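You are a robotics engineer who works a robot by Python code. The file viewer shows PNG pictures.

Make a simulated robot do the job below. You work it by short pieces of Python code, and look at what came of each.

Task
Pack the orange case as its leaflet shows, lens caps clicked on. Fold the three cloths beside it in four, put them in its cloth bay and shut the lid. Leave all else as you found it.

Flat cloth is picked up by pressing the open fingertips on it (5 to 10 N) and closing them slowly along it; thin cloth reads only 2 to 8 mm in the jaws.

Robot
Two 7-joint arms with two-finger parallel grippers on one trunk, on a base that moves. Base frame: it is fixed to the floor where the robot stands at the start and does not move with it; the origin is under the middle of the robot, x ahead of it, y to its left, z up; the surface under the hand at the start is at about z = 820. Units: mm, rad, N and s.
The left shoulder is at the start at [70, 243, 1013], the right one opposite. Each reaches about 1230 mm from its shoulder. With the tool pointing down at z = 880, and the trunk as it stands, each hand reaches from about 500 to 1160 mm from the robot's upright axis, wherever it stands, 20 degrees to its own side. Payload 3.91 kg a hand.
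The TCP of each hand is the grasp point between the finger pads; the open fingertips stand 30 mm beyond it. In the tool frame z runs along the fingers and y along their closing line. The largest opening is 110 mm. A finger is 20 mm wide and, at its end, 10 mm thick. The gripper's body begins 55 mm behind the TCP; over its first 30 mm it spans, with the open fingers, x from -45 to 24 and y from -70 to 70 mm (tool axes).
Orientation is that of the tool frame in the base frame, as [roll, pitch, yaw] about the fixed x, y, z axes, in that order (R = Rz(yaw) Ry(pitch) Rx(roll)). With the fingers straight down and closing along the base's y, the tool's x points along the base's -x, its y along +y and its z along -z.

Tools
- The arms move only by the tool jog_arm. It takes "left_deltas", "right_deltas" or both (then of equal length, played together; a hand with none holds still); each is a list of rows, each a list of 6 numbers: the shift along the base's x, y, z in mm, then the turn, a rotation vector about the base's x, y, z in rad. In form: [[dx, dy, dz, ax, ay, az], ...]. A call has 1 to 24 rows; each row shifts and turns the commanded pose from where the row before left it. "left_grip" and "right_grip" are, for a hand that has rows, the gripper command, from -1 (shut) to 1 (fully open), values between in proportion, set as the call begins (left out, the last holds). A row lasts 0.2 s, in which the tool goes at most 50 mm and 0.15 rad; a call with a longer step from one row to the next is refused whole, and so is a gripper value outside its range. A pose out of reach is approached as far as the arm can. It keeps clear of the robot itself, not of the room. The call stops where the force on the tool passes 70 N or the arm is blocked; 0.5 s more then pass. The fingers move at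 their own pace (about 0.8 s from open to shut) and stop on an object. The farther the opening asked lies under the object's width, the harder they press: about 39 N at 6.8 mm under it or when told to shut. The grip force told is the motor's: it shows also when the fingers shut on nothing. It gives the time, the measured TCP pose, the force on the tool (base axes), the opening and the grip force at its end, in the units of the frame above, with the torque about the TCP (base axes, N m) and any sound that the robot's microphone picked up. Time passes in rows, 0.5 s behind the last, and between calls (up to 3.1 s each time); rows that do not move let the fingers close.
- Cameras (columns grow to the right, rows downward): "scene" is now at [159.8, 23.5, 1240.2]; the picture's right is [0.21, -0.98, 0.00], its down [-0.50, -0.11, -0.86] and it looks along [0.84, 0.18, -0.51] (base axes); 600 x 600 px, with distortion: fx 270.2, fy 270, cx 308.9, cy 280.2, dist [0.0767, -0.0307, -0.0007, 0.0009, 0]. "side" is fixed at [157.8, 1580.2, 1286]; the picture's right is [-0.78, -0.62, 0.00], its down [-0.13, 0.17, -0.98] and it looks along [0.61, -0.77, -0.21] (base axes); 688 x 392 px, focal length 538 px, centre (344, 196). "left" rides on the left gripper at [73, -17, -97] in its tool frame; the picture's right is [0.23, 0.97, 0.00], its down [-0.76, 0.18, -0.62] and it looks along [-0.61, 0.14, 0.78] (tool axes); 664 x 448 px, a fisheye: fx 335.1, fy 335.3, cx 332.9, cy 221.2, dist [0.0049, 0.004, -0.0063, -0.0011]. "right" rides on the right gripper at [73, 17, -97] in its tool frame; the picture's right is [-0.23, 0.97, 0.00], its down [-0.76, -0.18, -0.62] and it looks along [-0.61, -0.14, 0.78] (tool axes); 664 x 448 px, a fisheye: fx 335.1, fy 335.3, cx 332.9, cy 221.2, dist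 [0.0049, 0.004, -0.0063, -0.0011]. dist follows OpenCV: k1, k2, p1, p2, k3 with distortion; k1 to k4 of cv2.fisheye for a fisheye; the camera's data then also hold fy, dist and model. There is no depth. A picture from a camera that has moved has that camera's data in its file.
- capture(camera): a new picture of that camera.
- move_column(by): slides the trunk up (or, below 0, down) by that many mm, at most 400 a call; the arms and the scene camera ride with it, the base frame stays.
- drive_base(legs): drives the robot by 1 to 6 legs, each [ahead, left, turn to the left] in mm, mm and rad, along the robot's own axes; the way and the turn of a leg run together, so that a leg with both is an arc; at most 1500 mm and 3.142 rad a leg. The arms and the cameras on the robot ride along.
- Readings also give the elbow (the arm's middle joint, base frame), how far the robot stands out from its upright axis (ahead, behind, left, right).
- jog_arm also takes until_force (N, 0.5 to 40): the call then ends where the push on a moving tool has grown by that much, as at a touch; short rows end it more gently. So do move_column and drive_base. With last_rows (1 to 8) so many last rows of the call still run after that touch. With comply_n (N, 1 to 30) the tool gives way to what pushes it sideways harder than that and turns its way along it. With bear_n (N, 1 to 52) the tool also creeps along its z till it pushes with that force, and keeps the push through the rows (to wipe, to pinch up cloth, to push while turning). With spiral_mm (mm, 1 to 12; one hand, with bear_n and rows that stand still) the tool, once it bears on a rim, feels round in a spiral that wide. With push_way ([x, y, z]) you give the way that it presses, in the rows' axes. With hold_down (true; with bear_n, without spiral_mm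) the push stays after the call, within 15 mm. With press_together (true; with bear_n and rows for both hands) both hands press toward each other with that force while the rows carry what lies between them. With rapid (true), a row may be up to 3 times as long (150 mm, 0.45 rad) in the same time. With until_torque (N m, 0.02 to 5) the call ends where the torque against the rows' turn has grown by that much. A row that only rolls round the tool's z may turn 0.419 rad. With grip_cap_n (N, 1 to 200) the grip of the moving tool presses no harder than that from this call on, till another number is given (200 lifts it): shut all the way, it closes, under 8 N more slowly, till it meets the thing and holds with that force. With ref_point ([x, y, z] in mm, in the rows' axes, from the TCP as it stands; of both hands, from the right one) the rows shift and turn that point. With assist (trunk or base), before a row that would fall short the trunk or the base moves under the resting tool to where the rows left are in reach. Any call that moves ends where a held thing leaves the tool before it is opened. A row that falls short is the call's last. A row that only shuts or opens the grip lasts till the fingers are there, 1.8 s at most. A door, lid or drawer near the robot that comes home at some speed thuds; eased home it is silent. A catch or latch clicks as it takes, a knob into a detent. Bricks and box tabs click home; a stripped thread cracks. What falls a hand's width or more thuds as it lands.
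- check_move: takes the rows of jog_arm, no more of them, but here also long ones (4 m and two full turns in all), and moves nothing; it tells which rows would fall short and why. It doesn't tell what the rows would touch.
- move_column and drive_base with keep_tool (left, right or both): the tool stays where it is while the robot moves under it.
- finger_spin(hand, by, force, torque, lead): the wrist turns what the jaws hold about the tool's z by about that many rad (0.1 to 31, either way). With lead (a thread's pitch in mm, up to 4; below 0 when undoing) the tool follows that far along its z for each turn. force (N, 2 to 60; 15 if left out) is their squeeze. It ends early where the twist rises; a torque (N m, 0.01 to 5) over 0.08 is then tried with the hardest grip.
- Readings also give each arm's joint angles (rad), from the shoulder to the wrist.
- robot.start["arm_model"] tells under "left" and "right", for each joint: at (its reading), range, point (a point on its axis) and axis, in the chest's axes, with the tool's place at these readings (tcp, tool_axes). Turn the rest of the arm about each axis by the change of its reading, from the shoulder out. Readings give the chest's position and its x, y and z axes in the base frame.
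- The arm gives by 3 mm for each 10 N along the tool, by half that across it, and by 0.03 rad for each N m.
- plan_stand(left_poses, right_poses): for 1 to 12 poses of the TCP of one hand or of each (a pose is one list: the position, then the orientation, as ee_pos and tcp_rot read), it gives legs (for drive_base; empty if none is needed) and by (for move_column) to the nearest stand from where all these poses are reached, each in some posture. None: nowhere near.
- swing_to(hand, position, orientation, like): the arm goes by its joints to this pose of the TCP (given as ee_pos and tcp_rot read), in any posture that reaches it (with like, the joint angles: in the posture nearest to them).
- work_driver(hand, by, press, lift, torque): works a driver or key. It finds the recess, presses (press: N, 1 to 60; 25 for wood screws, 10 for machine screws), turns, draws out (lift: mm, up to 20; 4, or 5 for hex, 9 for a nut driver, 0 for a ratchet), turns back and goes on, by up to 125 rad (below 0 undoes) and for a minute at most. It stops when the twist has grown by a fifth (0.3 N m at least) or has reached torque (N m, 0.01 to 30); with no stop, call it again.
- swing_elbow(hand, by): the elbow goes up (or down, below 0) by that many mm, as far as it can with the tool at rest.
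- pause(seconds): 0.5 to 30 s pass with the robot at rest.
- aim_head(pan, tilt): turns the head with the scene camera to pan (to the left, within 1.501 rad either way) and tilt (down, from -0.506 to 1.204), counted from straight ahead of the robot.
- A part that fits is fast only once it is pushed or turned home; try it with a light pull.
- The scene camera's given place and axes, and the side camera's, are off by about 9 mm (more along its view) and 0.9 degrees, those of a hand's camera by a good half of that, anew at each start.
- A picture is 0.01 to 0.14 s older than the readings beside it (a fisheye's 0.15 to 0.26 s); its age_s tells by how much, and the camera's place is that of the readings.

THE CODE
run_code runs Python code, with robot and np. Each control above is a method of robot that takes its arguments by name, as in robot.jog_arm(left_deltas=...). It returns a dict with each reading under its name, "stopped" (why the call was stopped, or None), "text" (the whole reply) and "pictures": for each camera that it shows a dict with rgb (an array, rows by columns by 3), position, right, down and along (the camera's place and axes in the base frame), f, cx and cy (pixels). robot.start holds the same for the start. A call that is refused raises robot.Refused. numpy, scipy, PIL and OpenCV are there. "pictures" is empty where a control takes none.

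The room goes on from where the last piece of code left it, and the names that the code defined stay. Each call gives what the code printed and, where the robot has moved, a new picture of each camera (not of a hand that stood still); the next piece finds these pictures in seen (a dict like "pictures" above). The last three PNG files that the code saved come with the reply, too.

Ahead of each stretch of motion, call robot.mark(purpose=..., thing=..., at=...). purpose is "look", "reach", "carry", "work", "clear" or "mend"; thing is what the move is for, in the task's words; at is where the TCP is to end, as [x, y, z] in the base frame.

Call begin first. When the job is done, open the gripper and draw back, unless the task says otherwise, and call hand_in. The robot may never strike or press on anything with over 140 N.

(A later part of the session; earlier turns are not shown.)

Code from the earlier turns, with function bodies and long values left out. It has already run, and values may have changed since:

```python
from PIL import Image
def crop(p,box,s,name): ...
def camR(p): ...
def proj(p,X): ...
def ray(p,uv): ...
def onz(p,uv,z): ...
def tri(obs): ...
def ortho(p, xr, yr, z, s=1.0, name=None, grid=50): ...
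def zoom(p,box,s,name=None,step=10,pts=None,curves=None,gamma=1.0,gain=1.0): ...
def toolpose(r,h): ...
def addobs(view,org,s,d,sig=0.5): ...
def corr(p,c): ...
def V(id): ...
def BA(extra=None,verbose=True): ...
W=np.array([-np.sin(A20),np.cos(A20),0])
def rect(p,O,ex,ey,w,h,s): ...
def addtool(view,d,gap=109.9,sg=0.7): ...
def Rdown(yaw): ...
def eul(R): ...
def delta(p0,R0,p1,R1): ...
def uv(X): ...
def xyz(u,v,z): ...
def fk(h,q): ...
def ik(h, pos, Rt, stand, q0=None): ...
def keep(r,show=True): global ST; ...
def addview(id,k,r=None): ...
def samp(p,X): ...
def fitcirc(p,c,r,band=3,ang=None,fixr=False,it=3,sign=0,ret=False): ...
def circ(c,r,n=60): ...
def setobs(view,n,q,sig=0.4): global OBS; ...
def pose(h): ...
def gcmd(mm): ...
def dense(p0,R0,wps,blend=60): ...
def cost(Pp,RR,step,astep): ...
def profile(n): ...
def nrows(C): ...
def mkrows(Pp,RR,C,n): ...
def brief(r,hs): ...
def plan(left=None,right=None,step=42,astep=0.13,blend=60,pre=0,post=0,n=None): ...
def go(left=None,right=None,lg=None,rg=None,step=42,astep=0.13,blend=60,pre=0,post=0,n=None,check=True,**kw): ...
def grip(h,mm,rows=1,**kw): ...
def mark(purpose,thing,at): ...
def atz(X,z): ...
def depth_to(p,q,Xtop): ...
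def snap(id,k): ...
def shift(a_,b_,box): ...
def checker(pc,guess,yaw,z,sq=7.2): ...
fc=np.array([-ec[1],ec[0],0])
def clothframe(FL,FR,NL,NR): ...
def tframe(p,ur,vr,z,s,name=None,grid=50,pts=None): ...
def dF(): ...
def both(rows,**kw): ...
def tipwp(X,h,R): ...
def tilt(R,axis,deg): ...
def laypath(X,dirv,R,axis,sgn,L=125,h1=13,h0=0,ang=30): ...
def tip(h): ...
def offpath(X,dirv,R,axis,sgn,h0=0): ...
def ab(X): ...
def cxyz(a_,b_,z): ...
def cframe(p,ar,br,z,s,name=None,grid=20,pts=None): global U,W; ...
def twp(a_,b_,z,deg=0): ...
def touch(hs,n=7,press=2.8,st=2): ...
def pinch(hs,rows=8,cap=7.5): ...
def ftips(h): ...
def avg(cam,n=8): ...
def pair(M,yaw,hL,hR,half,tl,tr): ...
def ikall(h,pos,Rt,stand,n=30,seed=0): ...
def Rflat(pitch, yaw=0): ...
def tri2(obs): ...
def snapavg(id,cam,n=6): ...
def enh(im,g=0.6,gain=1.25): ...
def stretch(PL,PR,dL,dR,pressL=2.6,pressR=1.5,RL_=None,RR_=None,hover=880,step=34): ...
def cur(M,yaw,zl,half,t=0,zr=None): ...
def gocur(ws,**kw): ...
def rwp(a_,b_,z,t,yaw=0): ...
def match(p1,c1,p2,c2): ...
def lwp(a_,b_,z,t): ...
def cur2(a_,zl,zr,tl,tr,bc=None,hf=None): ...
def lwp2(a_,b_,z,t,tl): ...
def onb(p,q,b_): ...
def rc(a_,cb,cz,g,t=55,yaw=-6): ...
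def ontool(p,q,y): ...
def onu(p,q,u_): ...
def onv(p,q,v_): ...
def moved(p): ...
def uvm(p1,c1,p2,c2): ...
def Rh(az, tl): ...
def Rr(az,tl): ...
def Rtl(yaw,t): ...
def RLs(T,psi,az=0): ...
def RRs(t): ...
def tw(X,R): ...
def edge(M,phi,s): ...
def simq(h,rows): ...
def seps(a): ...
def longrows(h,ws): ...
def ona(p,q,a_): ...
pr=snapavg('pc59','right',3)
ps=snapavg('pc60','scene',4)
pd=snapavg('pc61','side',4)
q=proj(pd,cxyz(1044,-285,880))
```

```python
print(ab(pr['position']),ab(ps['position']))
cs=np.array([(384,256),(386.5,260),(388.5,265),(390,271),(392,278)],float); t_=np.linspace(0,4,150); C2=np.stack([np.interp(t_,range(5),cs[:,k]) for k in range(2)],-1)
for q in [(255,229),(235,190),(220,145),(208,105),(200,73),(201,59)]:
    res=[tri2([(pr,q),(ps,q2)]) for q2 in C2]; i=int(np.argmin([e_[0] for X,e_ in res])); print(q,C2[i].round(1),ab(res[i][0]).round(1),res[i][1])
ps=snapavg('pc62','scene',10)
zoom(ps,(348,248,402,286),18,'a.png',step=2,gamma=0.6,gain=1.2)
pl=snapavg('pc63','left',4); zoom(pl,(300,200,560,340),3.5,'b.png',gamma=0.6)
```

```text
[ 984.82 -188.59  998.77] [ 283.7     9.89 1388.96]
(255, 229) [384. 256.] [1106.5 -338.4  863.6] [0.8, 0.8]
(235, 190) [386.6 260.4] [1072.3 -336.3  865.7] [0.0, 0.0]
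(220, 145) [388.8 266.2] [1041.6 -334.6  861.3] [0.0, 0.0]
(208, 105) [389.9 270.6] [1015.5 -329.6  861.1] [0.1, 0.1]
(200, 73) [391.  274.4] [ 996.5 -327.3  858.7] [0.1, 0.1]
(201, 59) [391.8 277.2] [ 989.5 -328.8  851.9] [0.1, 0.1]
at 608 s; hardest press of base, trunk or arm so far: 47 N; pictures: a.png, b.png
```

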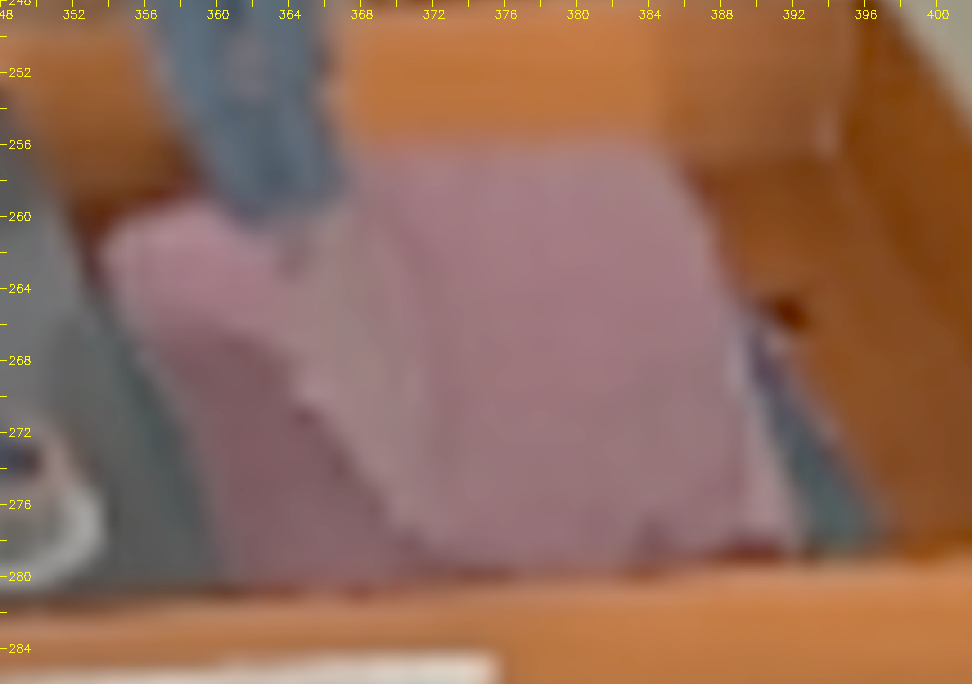

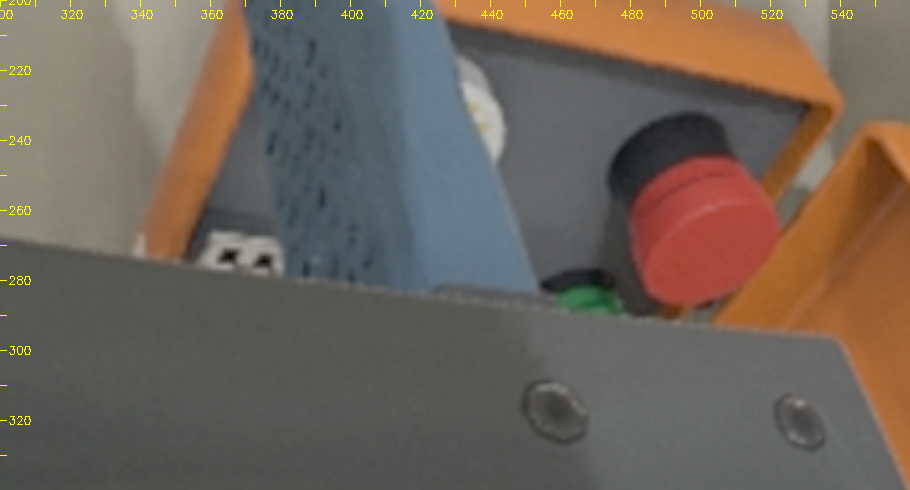

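```python
r=go(right=[rwp(1060,-240,875,-22,-3),rwp(1059,-233,864.5,-24,-3)],step=7,blend=8)
pr=snapavg('pc64','right',3); ps=snapavg('pc65','scene',6)
zoom(pr,(150,0,450,280),3.3,'a.png',gamma=0.6,gain=1.2)
zoom(ps,(344,246,402,286),17,'b.png',step=2,gamma=0.6,gain=1.2)
```

```text
right uv [1067.1 -181.7  892. ] xyz [1064.9  194.2  892. ] rot [-24.1    0.29  19.11] gap 2.1 gF 19.7 F [0.1, -0.1, -0.2] T [0.07, 0.03, -0.05] elbow [ 686. -439. 1105.] q [1.433, 0.478, -1.524, 1.288, -1.977, 1.824, -2.347]
t 610.2 stopped: None | ["right joints allow a turn about the tool's z of: [5.411, -0.698]", 'hardest press of base, trunk or arm so far: 47 N', 'stops so far: 1']
at 610 s; hardest press of base, trunk or arm so far: 47 N; pictures: scene, right, side, a.png, b.png
```

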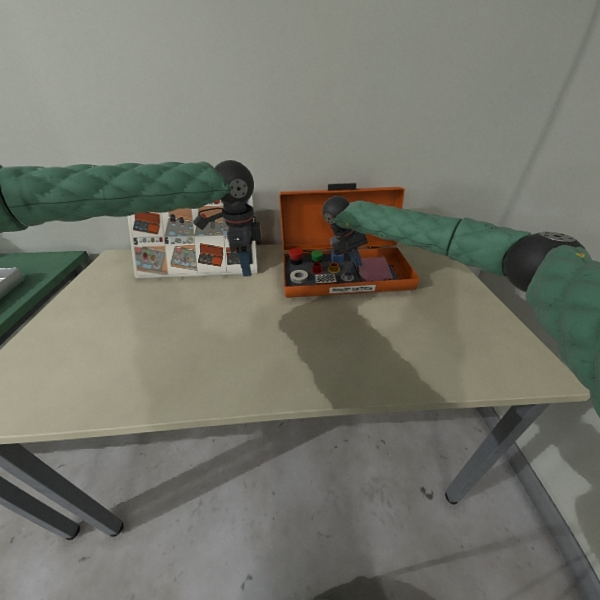

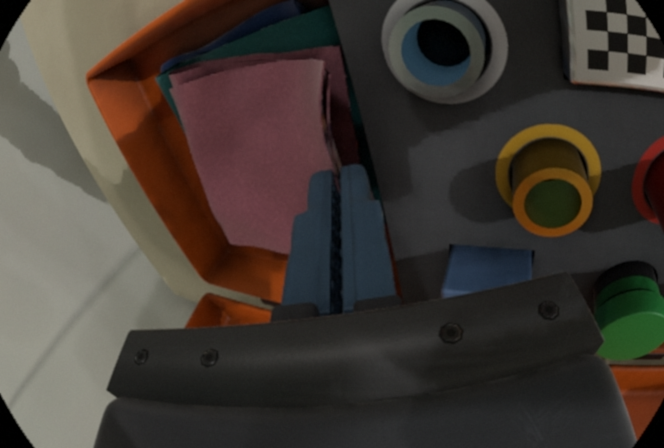

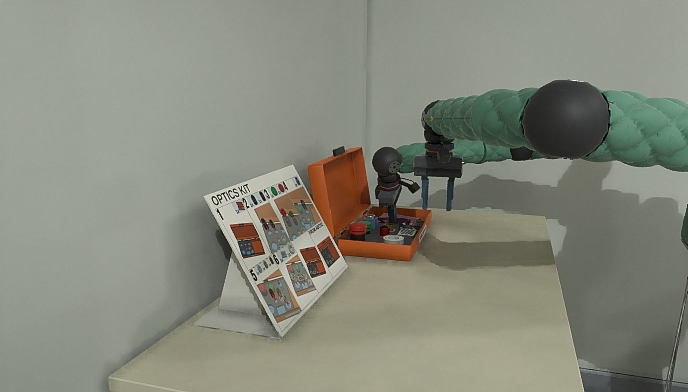

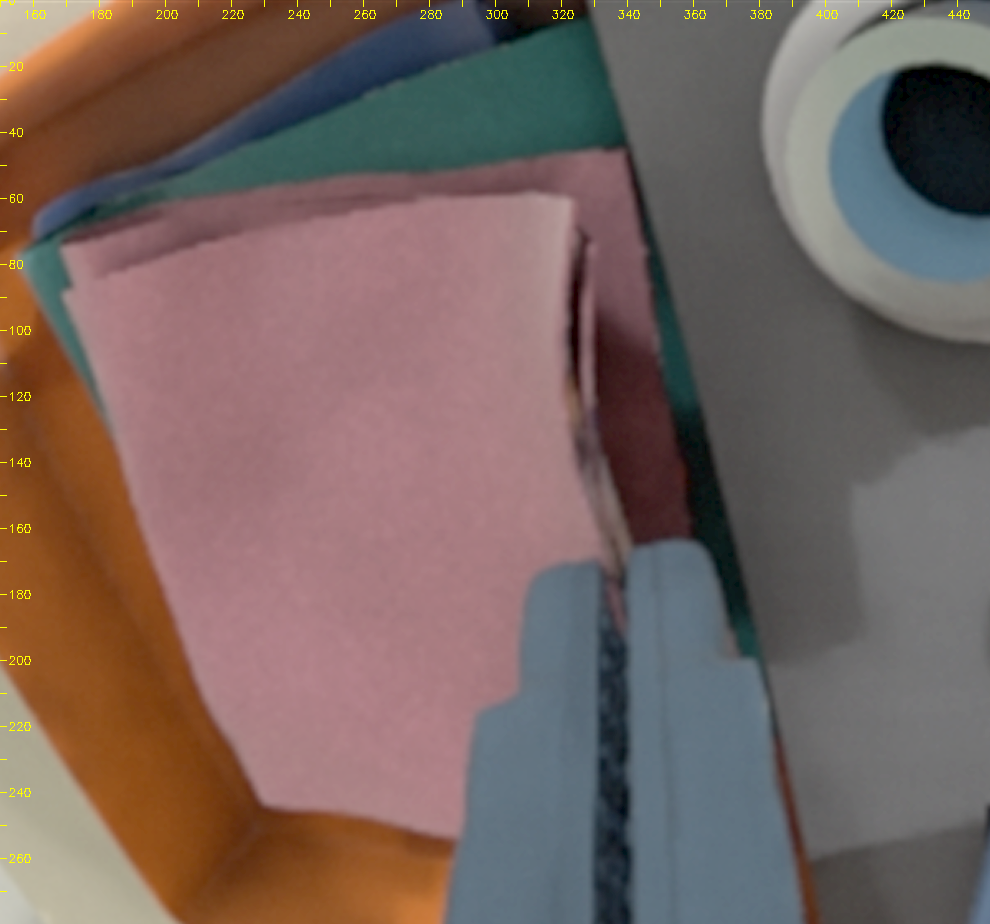

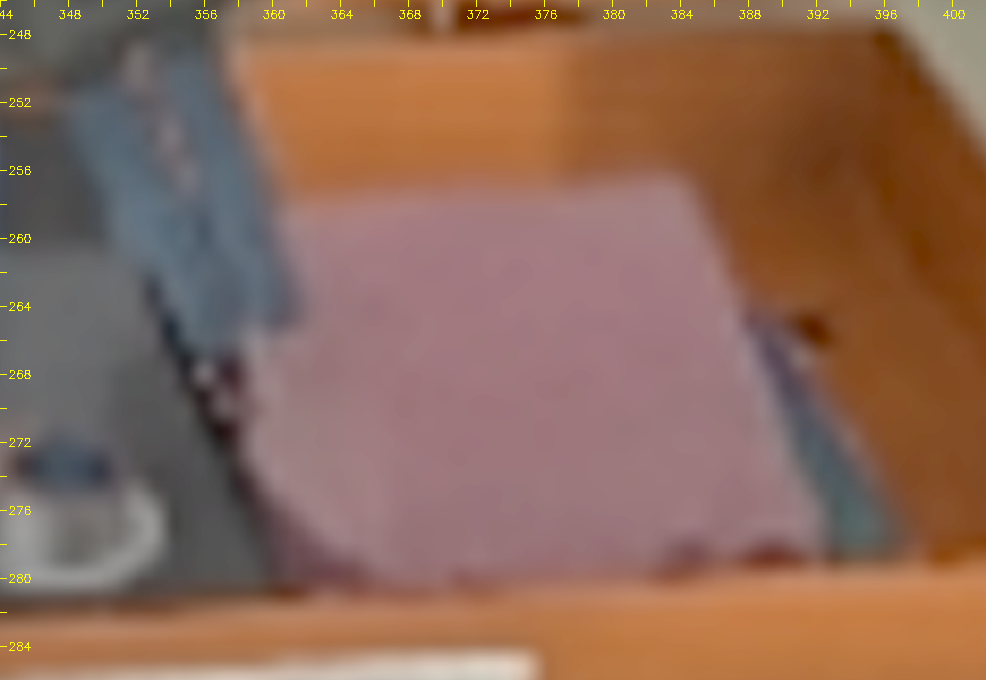

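```python
mark('clear','pink cloth',rwp(1055,-225,935,-12,-3)[0])
r=go(right=[rwp(1059,-226,868,-24,-3),rwp(1059,-218,876,-22,-3),rwp(1058,-218,900,-18,-3),rwp(1055,-232,940,-8,-3)],rg=15,pre=2,step=12,blend=8)
pr=snapavg('pc66','right',3); ps=snapavg('pc67','scene',6); pd=snapavg('pc68','side',5)
cframe(pr,(960,1160),(-420,-200),856,4,'a.png')
zoom(ps,(344,246,402,286),17,'b.png',step=2,gamma=0.6,gain=1.2)
q=proj(pd,cxyz(1044,-285,870)); zoom(pd,(q[0]-35,q[1]-22,q[0]+35,q[1]+18),14,'c.png',step=5,gamma=0.7)
```

```text
right uv [1063.5 -189.7  970. ] xyz [1064.2  185.5  970. ] rot [-8.11 -0.11 19.  ] gap 15.0 gF 0.0 F [0.1, -0.2, -0.5] T [0.06, 0.03, -0.06] elbow [ 667. -481. 1121.] q [1.45, 0.564, -1.374, 1.349, -1.812, 1.766, -2.374]
t 613.2 stopped: None | ["right joints allow a turn about the tool's z of: [5.411, -0.524]", 'hardest press of base, trunk or arm so far: 47 N', 'stops so far: 1']
at 613 s; hardest press of base, trunk or arm so far: 47 N; pictures: scene, right, side, a.png, b.png, c.png
```

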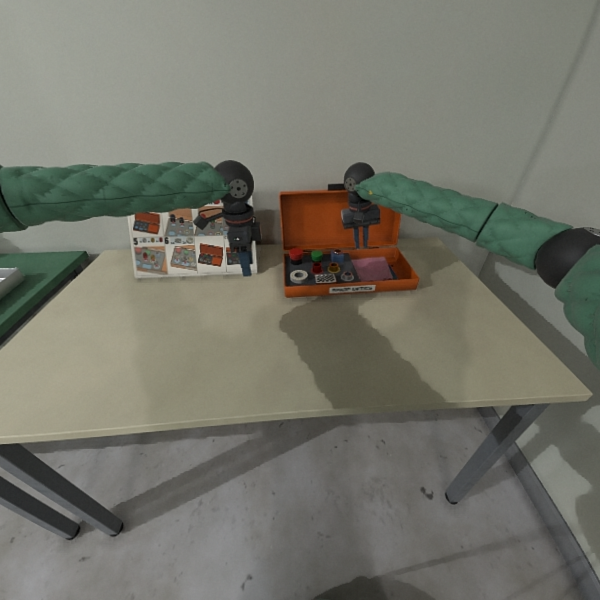

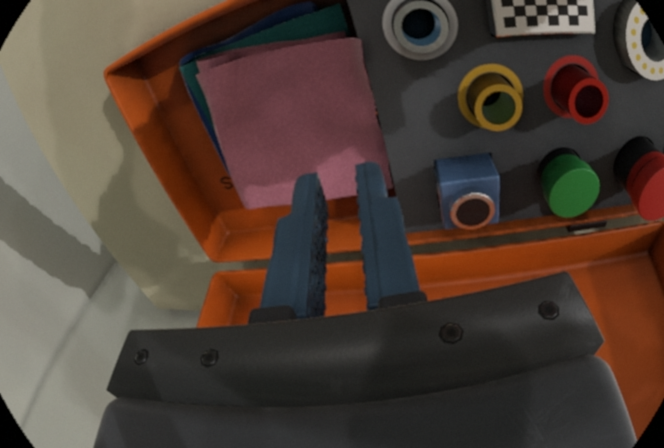

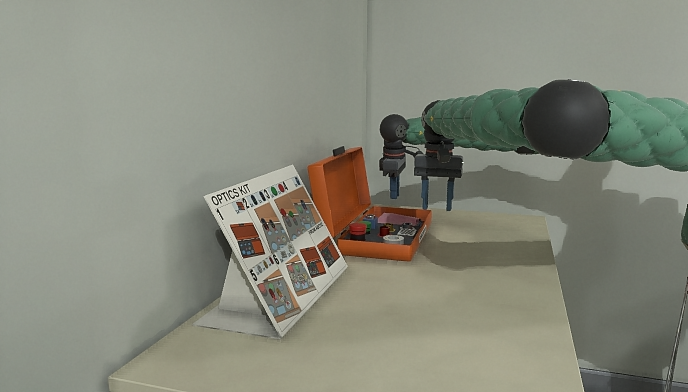

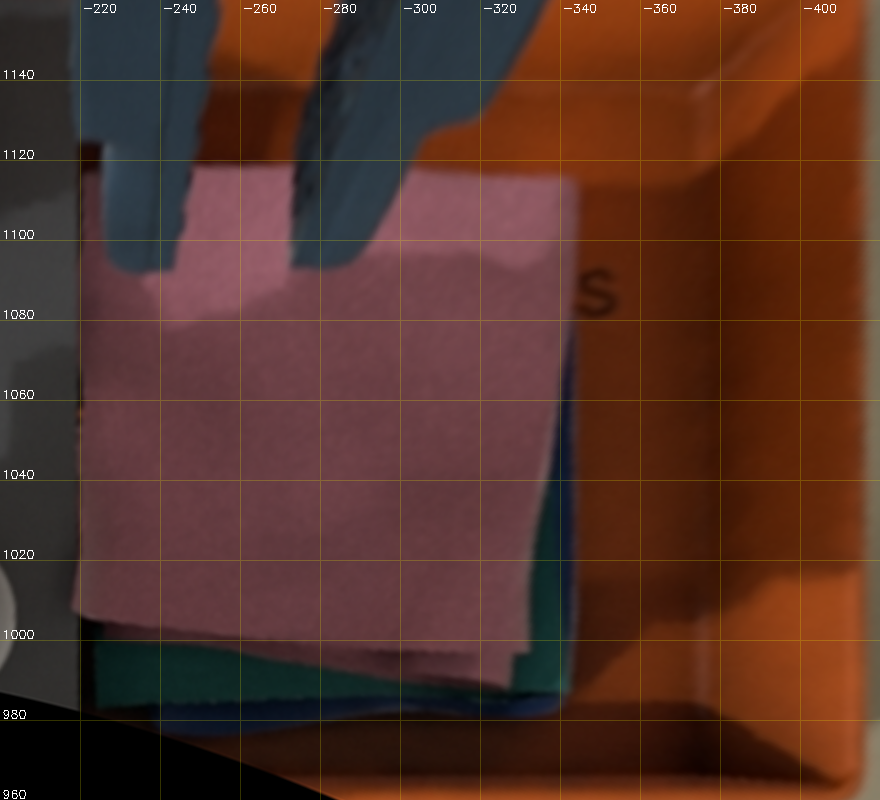

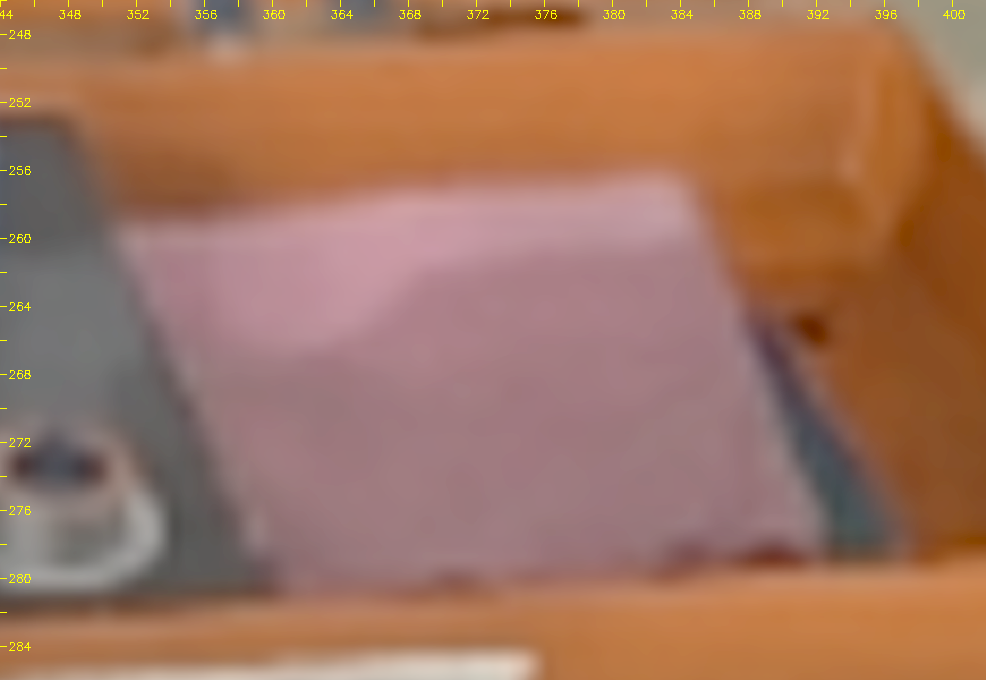

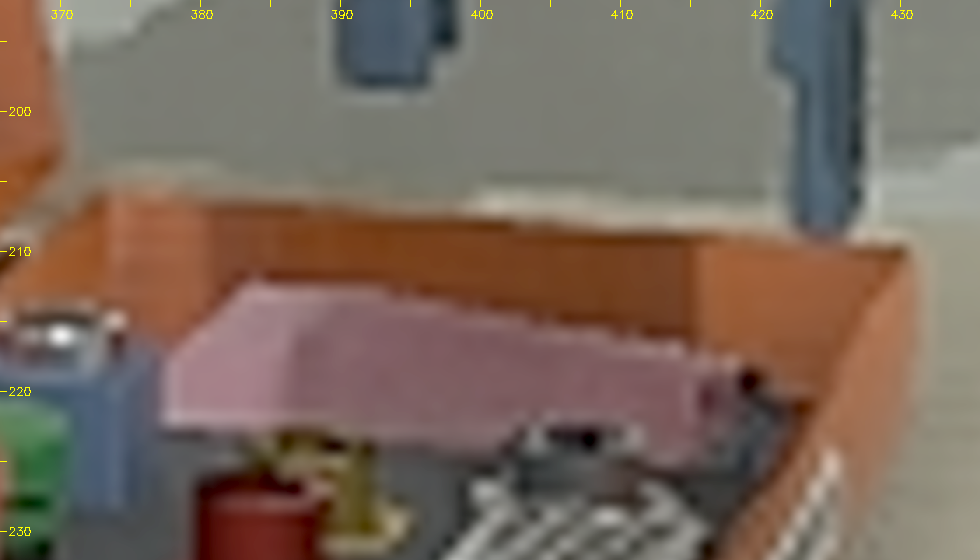

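```python
ps=snapavg('lid1','scene',10); pd=snapavg('lid2','side',10); pl=snapavg('lid3','left',4)
zoom(ps,(270,172,425,305),6.4,'a.png',gamma=0.7)
zoom(pd,(298,135,440,270),7,'b.png',gamma=0.7)
im=zoom(pl,(520,0,664,230),4.4,None,gamma=0.9); Image.fromarray(im).save('c.png')
import os; print([f for f in os.listdir('.') if f.endswith('.png')])
```

```text
['a.png', 'c.png', 'b.png']
at 613 s; hardest press of base, trunk or arm so far: 47 N; pictures: a.png, b.png, c.png
```

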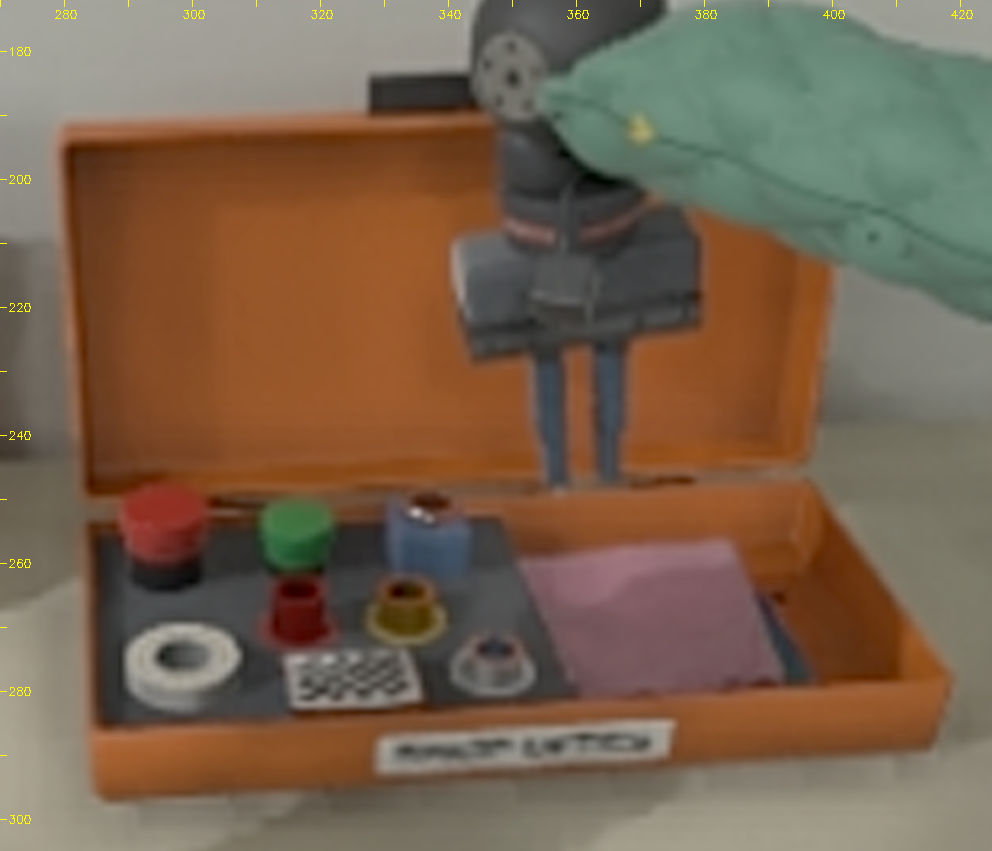

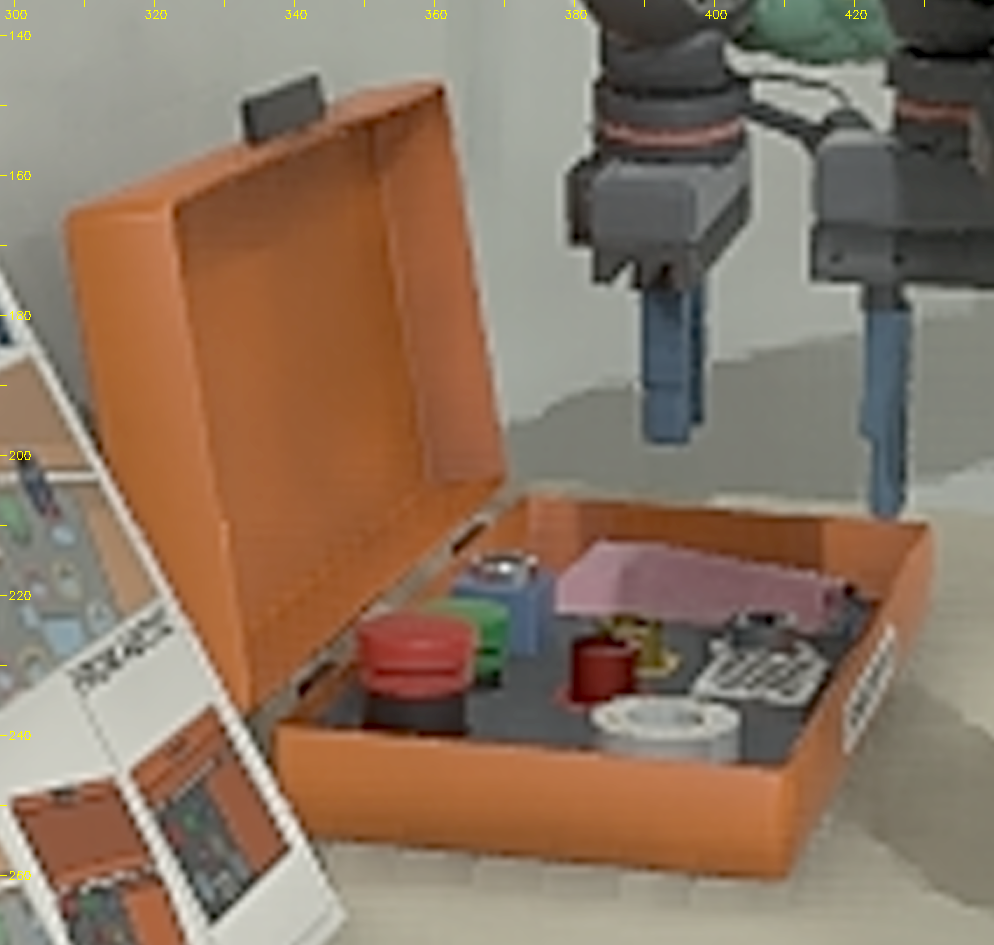

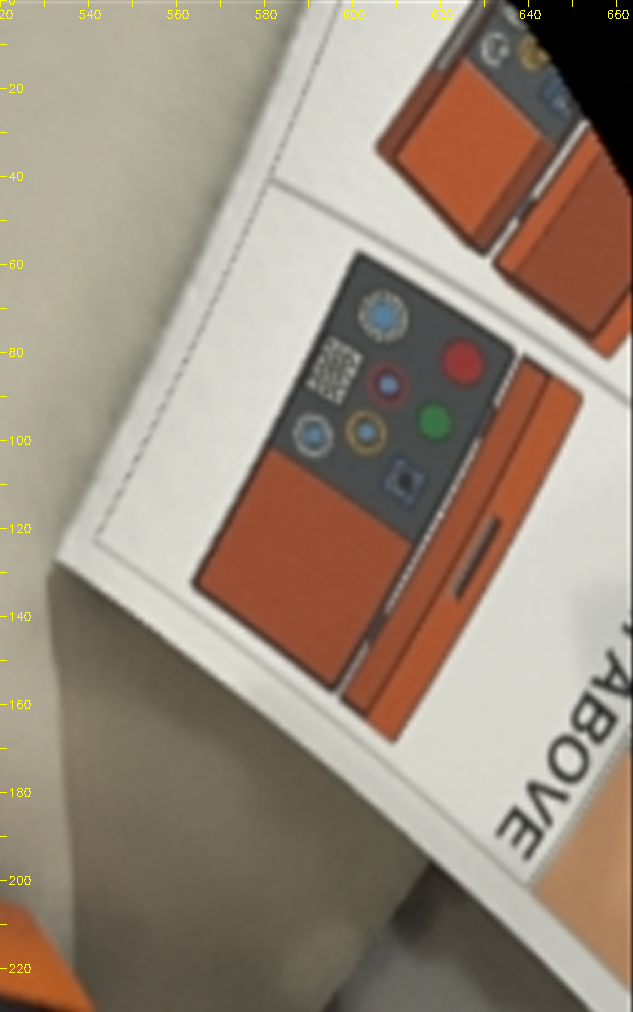

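```python
zoom(pd,(300,138,372,178),14,'a.png',step=2,gamma=0.7)
p7=V('pc57'); zoom(p7,(320,176,366,200),21,'b.png',step=2,gamma=0.7)
zoom(pd,(325,195,380,245),17,'c.png',step=2,gamma=0.7)
```

```text
at 613 s; hardest press of base, trunk or arm so far: 47 N; pictures: a.png, b.png, c.png
```

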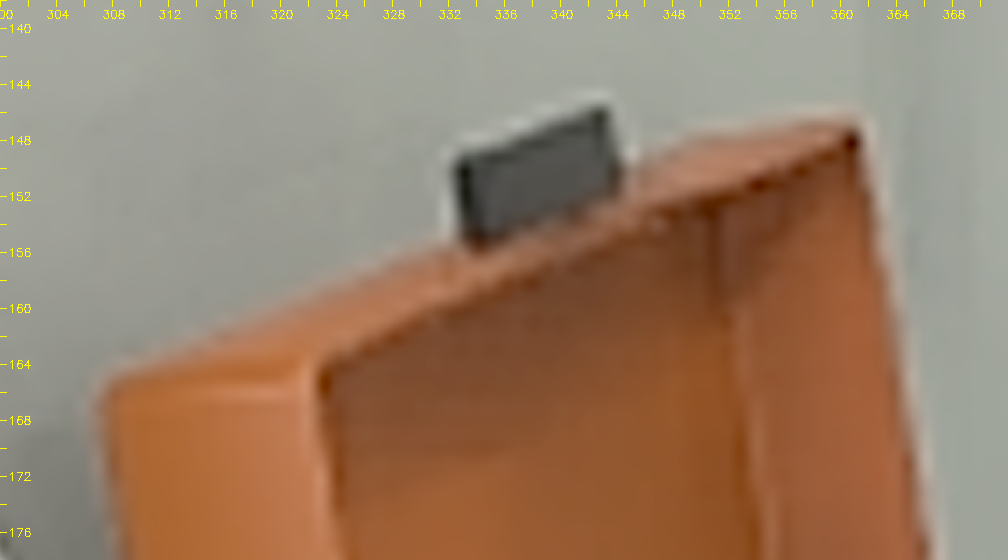

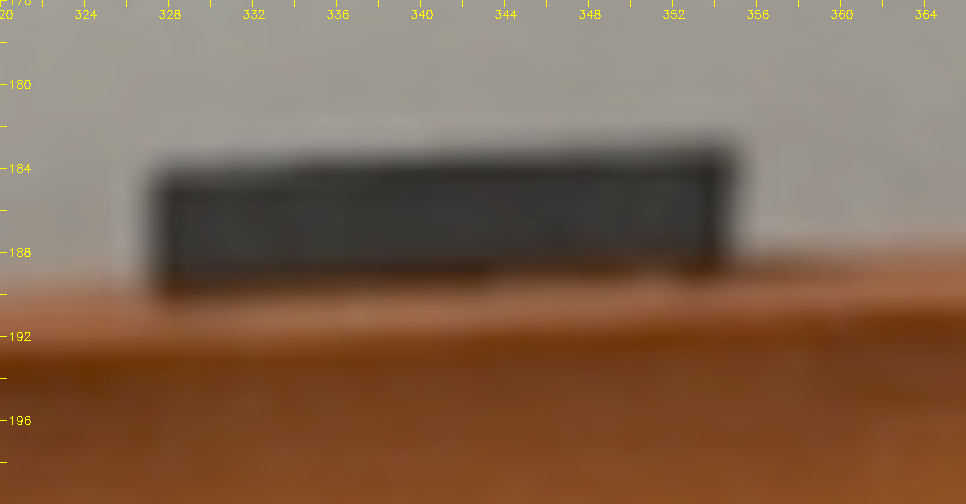

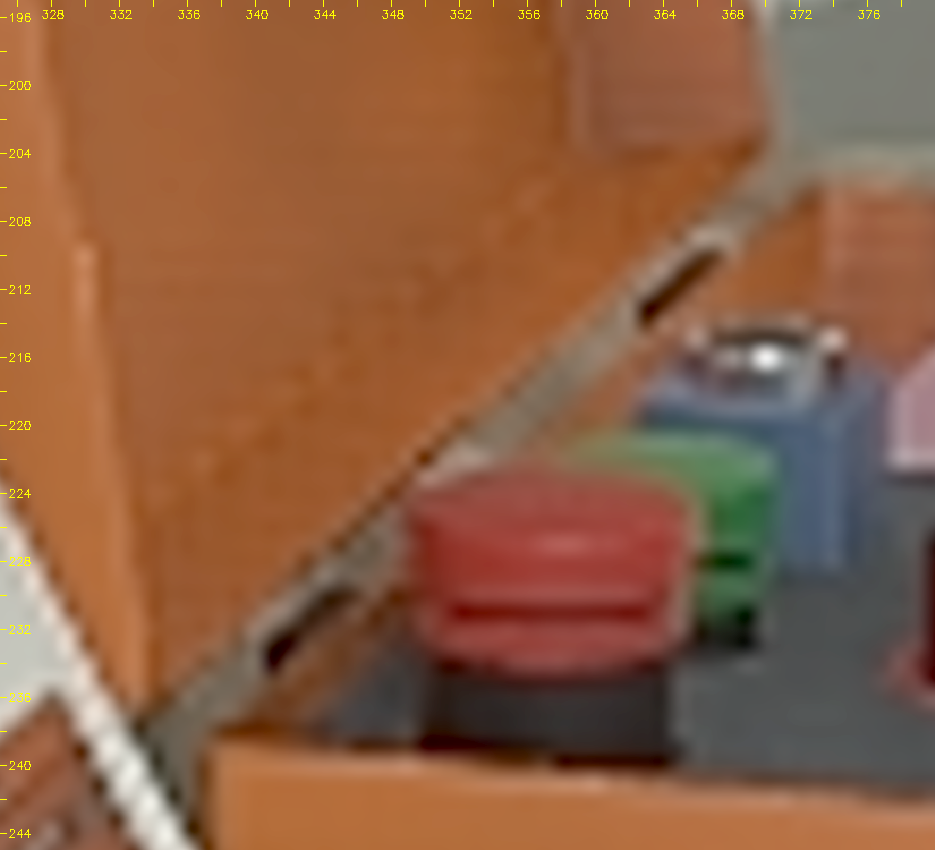

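```python
P={}
for n_,a_,b_ in [('tab top L',(327.3,184.2),(333.4,149.2)),('tab top R',(355,183.2),(343.4,145.5)),('tab base L',(327.5,190.2),(334.3,155.8)),('tab base R',(354.5,189.2),(344.5,151.5)),
   ('rim top L',(279.8,192.5),(321.8,164.2)),('hinge L',(307,250.5),(343,232)),('hinge R',(374,247),(365,211.7)),('case FL',(284.3,286.3),(411,246)),('case FR',(418.5,278.3),(431,210)),('case BR',(396.5,247.5),(373,206)),('lid low L',(283.3,249.3),(333.3,237)),('lid low R',(396.3,244),(370.2,203.5))]:
    X,e_=tri2([(p7,a_),(pd,b_)]); P[n_]=X; print(n_,ab(X).round(1),e_)
print('lid back top L',ab(onb(pd,(306.8,166),25)).round(1),ab(onb(pd,(321.8,164.2),25)).round(1))
print('tab back', ab(onb(pd,(332.2,149.3),-150)).round(1), ab(onb(pd,(333.5,149.2),-150)).round(1))
pr=V('pc66')
for n_,q in [('hingeL',(587,229))]: print(n_,[ab(onz(pr,np.array([q],float),z)).round(1) for z in (860,864,868)])
X,e_=tri2([(p7,(545,45)),(pd,(367,60))]); print(uv(X),e_)
for q in [(500,170),(520,100),(545,45),(560,10)]: print(uv(p7['position']+1000*ray(p7,np.array([q],float))[0]))
d1=ray(pd,np.array([(367,100)],float))[0]
for v_ in (-820,-870,-920): t=(v_-pd['position']@W)/(d1@W); print(uv(pd['position']+t*d1).round())
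```

```text
tab top L [1229.3 -140.3 1091.7] [0.6, 0.6]
tab top R [1225.8 -236.5 1092.3] [1.0, 1.0]
tab base L [1226.8 -141.4 1071.8] [0.4, 0.4]
tab base R [1221.8 -235.8 1073.3] [1.0, 1.0]
rim top L [1211.7   25.  1072.9] [2.1, 2.1]
hinge L [1176.4  -62.2  860.5] [2.4, 2.4]
hinge R [1174.  -321.7  861.6] [1.5, 1.5]
case FL [959.8  28.5 863.1] [1.7, 1.7]
case FR [ 960.7 -405.5  862.5] [0.2, 0.2]
case BR [1165.  -406.7  861.4] [0.8, 0.8]
lid low L [1178.4   27.5  870. ] [2.5, 2.5]
lid low R [1175.9 -408.1  869.9] [0.3, 0.3]
lid back top L [1254.7   25.  1063.8] [1211.1   25.  1070.9]
tab back [1236.3 -150.  1090.6] [1232.1 -150.  1091.1]
hingeL [array([1181.9,  -55.2,  860. ]), array([1177.8,  -58. ,  864. ]), array([1173.8,  -60.8,  868. ])]
[1311.66 -725.13 1409.07] [29.4, 29.4]
[1066.79 -559.23 1162.65]
[1096.34 -558.94 1322.39]
[1092.75 -566.52 1428.01]
[1086.68 -567.86 1487.85]
[1337. -820. 1217.]
[1351. -870. 1216.]
[1365. -920. 1214.]
at 613 s; hardest press of base, trunk or arm so far: 47 N; pictures: none, as the robot has not moved
```

```python
HG=np.array([1172.,863.5]); BT=-189
def lidwp(th,r_=222,n_=15.8,t=None):
    t=67-th*59/100.3 if t is None else t
    c,s=np.cos(np.radians(th)),np.sin(np.radians(th))
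    return lwp(HG[0]-r_*c+n_*s,BT,HG[1]+r_*s+n_*c,t)
TH0=100.3
appr=[(cxyz(1085,-215,1090),Rdown(np.radians(-18))),(cxyz(1165,-195,1165),tilt(Rdown(np.radians(-55)),fc,-5)),lidwp(TH0,257)]
arc=[lidwp(th) for th in np.linspace(TH0,0,14)]
print(robot.check_move(right_deltas=longrows('right',appr+arc))['text'])
a=plan(right=appr+arc,step=40,astep=0.14,blend=10)
for o in simq('right',a['right_deltas'])[1::2]: print(*o)
for th in (100.3,50,0):
    p,R=lidwp(th); print(th,[ab(p+R@[0,y,30]).round(0)[[0,2]] for y in (-20,-10,10,20)],[ab(p+R@[0,y,-55]).round(0)[[0,2]] for y in (-70,70)])
```

```text
right hand would fall short: row 16, 17 (row 16: joint 5 at its end (1 is at the shoulder); short by 9.0 mm and 0.017 rad; another posture of the arm reaches the last pose; with assist the robot looks for a place from which the rows are in reach)
[ 1.47  0.55 -1.34  1.31 -1.78  1.8  -2.24] 0.0 [ 676. -476. 1129.]
[ 1.5   0.52 -1.29  1.26 -1.74  1.82 -2.  ] 0.0 [ 683. -465. 1146.]
[ 1.54  0.49 -1.25  1.2  -1.72  1.84 -1.76] 0.0 [ 691. -451. 1164.]
[ 1.58  0.43 -1.24  1.08 -1.75  1.83 -1.56] 0.0 [ 704. -418. 1184.]
[ 1.62  0.35 -1.24  0.93 -1.79  1.81 -1.36] 0.0 [ 716. -380. 1208.]
[ 1.65  0.21 -1.25  0.63 -1.85  1.71 -1.26] 0.0 [ 732. -304. 1225.]
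[ 1.57  0.35 -1.24  0.95 -1.88  1.64 -1.06] 0.0 [ 718. -378. 1183.]
[ 1.51  0.54 -1.23  1.39 -1.98  1.56 -0.84] 0.0 [ 678. -475. 1150.]
[ 1.43  0.68 -1.23  1.7  -2.14  1.46 -0.66] 0.0 [ 635. -540. 1118.]
[ 1.32  0.79 -1.25  1.94 -2.38  1.37 -0.5 ] 0.0 [ 594. -583. 1081.]
[ 1.19  0.85 -1.3   2.07 -2.71  1.27 -0.34] 0.0 [ 557. -607. 1036.]
[ 1.96  0.63 -2.41  2.09 -2.86  1.09  0.52] 17.1 [ 626. -524. 1315.]
100.3 [array([1207., 1076.]), array([1217., 1078.]), array([1237., 1080.]), array([1247., 1082.])] [array([1146., 1154.]), array([1285., 1173.])]
50 [array([1026., 1032.]), array([1033., 1038.]), array([1049., 1050.]), array([1057., 1056.])] [array([ 934., 1068.]), array([1045., 1154.])]
0 [array([942., 861.]), array([946., 870.]), array([954., 889.]), array([958., 898.])] [array([844., 848.]), array([899., 977.])]
at 613 s; hardest press of base, trunk or arm so far: 47 N; pictures: scene, side
```

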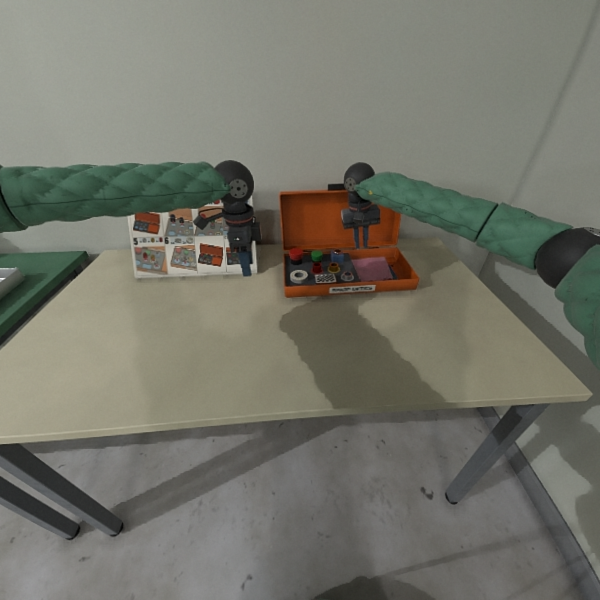

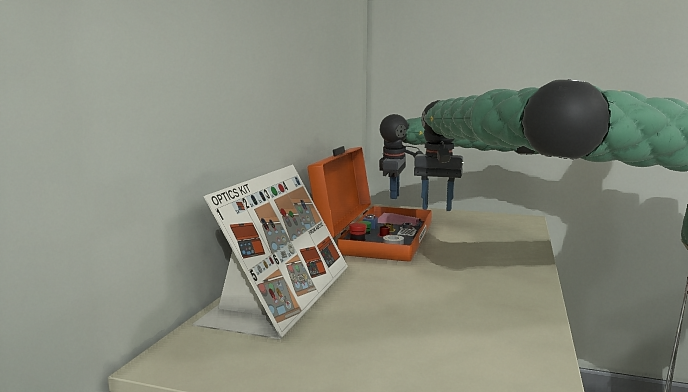

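```python
def lidwp(th,r_=222,n_=15.8,te=62,psi=8,t=None):
    f=1-th/100.3
    t=8+(te-8)*f if t is None else t
    c,s=np.cos(np.radians(th)),np.sin(np.radians(th))
    R=lwp(0,0,0,t)[1]; R=tilt(R,R[:,1],psi*max(f,0))
    return (cxyz(HG[0]-r_*c+n_*s,BT,HG[1]+r_*s+n_*c)-30*R[:,2],R)
BT=-195
for te,psi in [(62,0),(60,0),(58,0),(64,8),(62,8),(60,8),(64,14),(62,14)]:
    appr=[(cxyz(1085,-215,1090),Rdown(np.radians(-18))),(cxyz(1165,-198,1165),tilt(Rdown(np.radians(-55)),fc,-5)),lidwp(TH0,257)]
    arc=[lidwp(th,te=te,psi=psi) for th in np.linspace(TH0,0,14)]+[lidwp(0,n_=8,te=te,psi=psi),lidwp(0,255,n_=10,te=te,psi=psi)]
    a=plan(right=appr+arc,step=40,astep=0.14,blend=10)
    print(te,psi,(arc[-1][1][:,2]@fc).round(2),robot.check_move(right_deltas=longrows('right',appr+arc))['text'][:110],*simq('right',a['right_deltas'])[-2])
```

```text
62 0 -0.0 right hand would fall short: row 17, 18, 19 (row 17: joint 5 at its end (1 is at the shoulder); short by 19.0  [ 1.83  0.75 -2.27  2.12 -2.86  1.11  0.36] 12.5 [ 605. -572. 1255.]
60 0 -0.0 right hand would fall short: row 17, 18, 19 (row 17: joint 5 at its end (1 is at the shoulder); short by 8.0 m [ 1.75  0.8  -2.16  2.12 -2.86  1.11  0.27] 5.9 [ 594. -591. 1222.]
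58 0 -0.0 right hand would fall short: row 19 (row 19: joint 5 at its end (1 is at the shoulder); short by 8.0 mm and 0. [ 1.38  0.9  -1.7   2.12 -2.86  1.18 -0.04] 0.5 [ 555. -624. 1094.]
64 8 0.14 right hand would fall short: row 17, 18, 19 (row 17: joint 5 at its end (1 is at the shoulder); short by 20.0  [ 0.43  0.63 -0.53  2.12 -2.86  1.11 -0.9 ] 11.7 [ 411. -529.  777.]
62 8 0.14 right hand would fall short: row 17, 18, 19 (row 17: joint 5 at its end (1 is at the shoulder); short by 9.0 m [ 0.57  0.76 -0.72  2.12 -2.86  1.11 -0.7 ] 6.9 [ 440. -577.  838.]
60 8 0.14 right hand would fall short: row 19 (row 19: joint 5 at its end (1 is at the shoulder); short by 33.0 mm and 0 [ 0.75  0.86 -0.96  2.12 -2.86  1.09 -0.51] 1.4 [ 469. -613.  909.]
64 14 0.24 every row is in reach [ 0.59  0.83 -0.79  2.12 -2.86  0.94 -0.64] 0.1 [ 433. -605.  866.]
62 14 0.24 every row is in reach [ 0.86  0.94 -1.12  2.12 -2.86  0.91 -0.41] 0.0 [ 469. -642.  957.]
at 613 s; hardest press of base, trunk or arm so far: 47 N; pictures: scene, side
```

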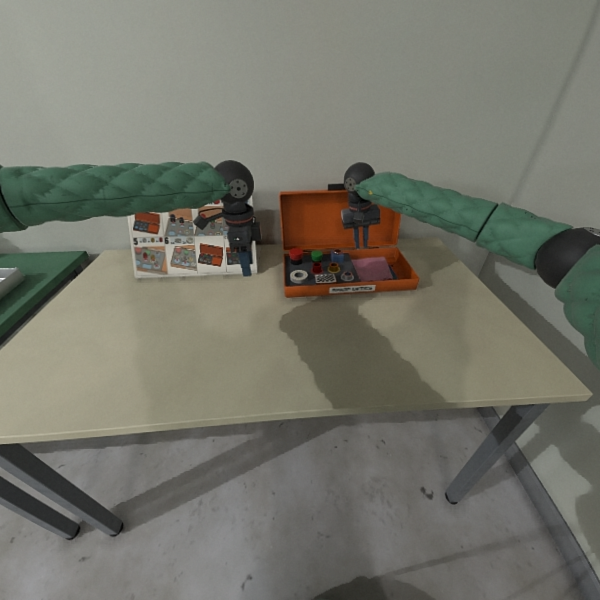

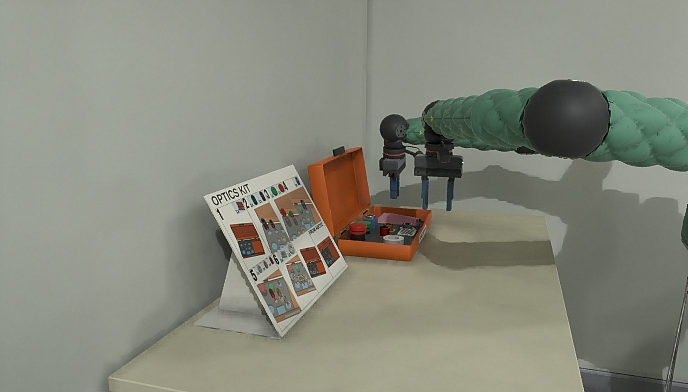

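```python
for te,psi in [(60,20),(62,22),(62,26),(64,26),(64,30),(66,32)]:
    appr=[(cxyz(1085,-215,1090),Rdown(np.radians(-18))),(cxyz(1165,-198,1165),tilt(Rdown(np.radians(-55)),fc,-5)),lidwp(TH0,257)]
    arc=[lidwp(th,te=te,psi=psi) for th in np.linspace(TH0,0,14)]+[lidwp(0,n_=8,te=te,psi=psi),lidwp(0,250,n_=12,te=te,psi=psi)]
    a=plan(right=appr+arc,step=40,astep=0.14,blend=10)
    p,R=lidwp(0,n_=8,te=te,psi=psi)
    low=min((p+R@[x,y,z])[2] for x in(-45,24) for y in(-70,70) for z in (-55,-85))
    print(te,psi,round(low),robot.check_move(right_deltas=longrows('right',appr+arc))['text'][:60],*simq('right',a['right_deltas'])[-1])
```

```text
60 20 843 every row is in reach [ 0.88  0.98 -1.12  2.11 -2.73  0.79 -0.47] 0.0 [ 459. -656.  972.]
62 22 839 every row is in reach [ 0.84  0.99 -1.09  2.11 -2.75  0.73 -0.49] 0.0 [ 450. -657.  966.]
62 26 836 every row is in reach [ 0.82  1.   -1.06  2.09 -2.66  0.65 -0.57] 0.0 [ 442. -661.  963.]
64 26 833 every row is in reach [ 0.79  0.99 -1.05  2.09 -2.72  0.63 -0.56] 0.0 [ 439. -660.  958.]
64 30 831 every row is in reach [ 0.78  1.   -1.03  2.07 -2.61  0.55 -0.66] 0.0 [ 433. -663.  957.]
66 32 827 every row is in reach [ 0.75  1.   -1.    2.06 -2.6   0.49 -0.7 ] 0.0 [ 427. -664.  952.]
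at 613 s; hardest press of base, trunk or arm so far: 47 N; pictures: scene, side
```

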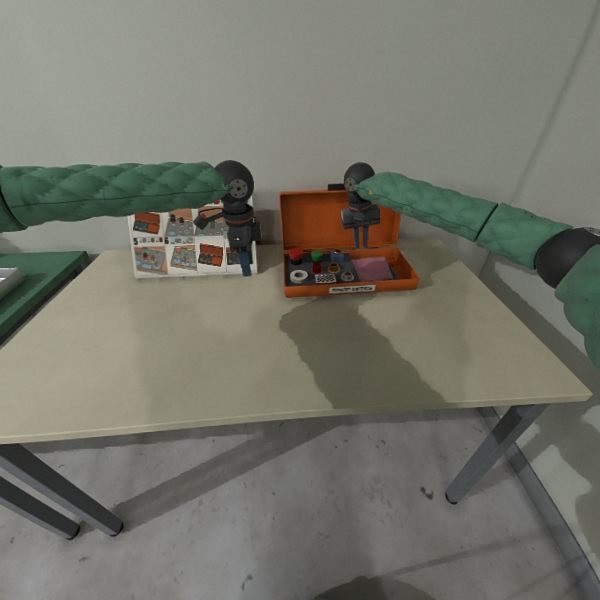

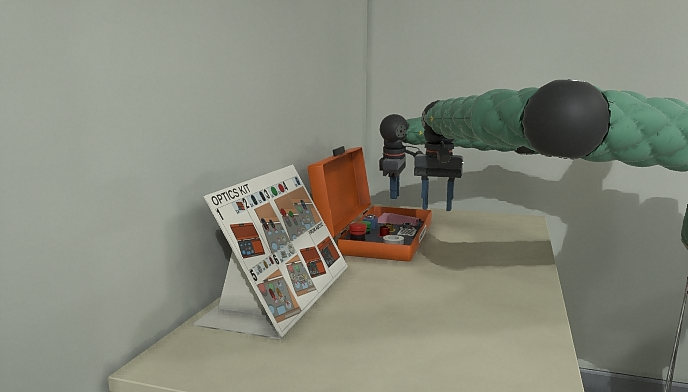

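```python
def lidwp(th,r_=222,n_=15.8,te=61,psi=21,t=None):
    f=1-th/100.3
    t=8+(te-8)*f if t is None else t
    c,s=np.cos(np.radians(th)),np.sin(np.radians(th))
    R=lwp(0,0,0,t)[1]; R=tilt(R,R[:,1],psi*max(f,0))
    return (cxyz(HG[0]-r_*c+n_*s,BT,HG[1]+r_*s+n_*c)-30*R[:,2],R)
appr=[(cxyz(1085,-215,1090),Rdown(np.radians(-18))),(cxyz(1165,-198,1162),tilt(Rdown(np.radians(-55)),fc,-5)),lidwp(TH0,257)]
mark('reach','lid of the orange case',lidwp(TH0,222)[0])
r=go(right=appr,left=[(xyz(700,340,1060),Rdown(np.radians(-68)))],rg=26,step=36,astep=0.14,blend=50,grip_cap_n=200)
pr=snapavg('lid4','right',3); ps=snapavg('lid5','scene',5); pd=snapavg('lid6','side',6)
def lidpt(th,r_,n_,b_):
    c,s=np.cos(np.radians(th)),np.sin(np.radians(th)); return cxyz(HG[0]-r_*c+n_*s,b_,HG[1]+r_*s+n_*c)
tabpts=np.array([lidpt(TH0,r_,n_,b_) for r_ in (212.3,234.6) for n_ in (12.8,18.8) for b_ in (-141,-236)])
zoom(pr,(220,0,460,260),3.8,'a.png',gamma=0.7,pts=proj(pr,tabpts))
zoom(pd,(310,115,372,170),15,'b.png',step=2,gamma=0.7,pts=proj(pd,np.array(ftips('right'))))
```

```text
left uv [ 699.2  339.2 1060.3] xyz [ 541.   557.9 1060.3] rot [  0.09  -0.17 -67.99] gap 45.8 gF 0.1 F [0.4, -0.3, -0.4] T [0.03, 0.05, -0.01] elbow [ 414.  756. 1231.] q [1.857, 1.211, -1.7, 2.279, 1.726, -1.606, -0.469]
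right uv [1235.5 -148.7 1143.2] xyz [1211.9  282.8 1143.2] rot [  7.88   0.17 -68.1 ] gap 26.2 gF 0.2 F [0.1, -0.1, 0.0] T [0.02, 0.0, -0.01] elbow [ 728. -292. 1229.] q [1.656, 0.192, -1.258, 0.572, -1.847, 1.676, -1.25]
t 617.0 stopped: None | ["left joints allow a turn about the tool's z of: [2.443, -3.491]", "right joints allow a turn about the tool's z of: [4.363, -1.571]", 'hardest press of base, trunk or arm so far: 47 N', 'stops so far: 1']
at 617 s; hardest press of base, trunk or arm so far: 47 N; pictures: scene, right, left, side, a.png, b.png
```

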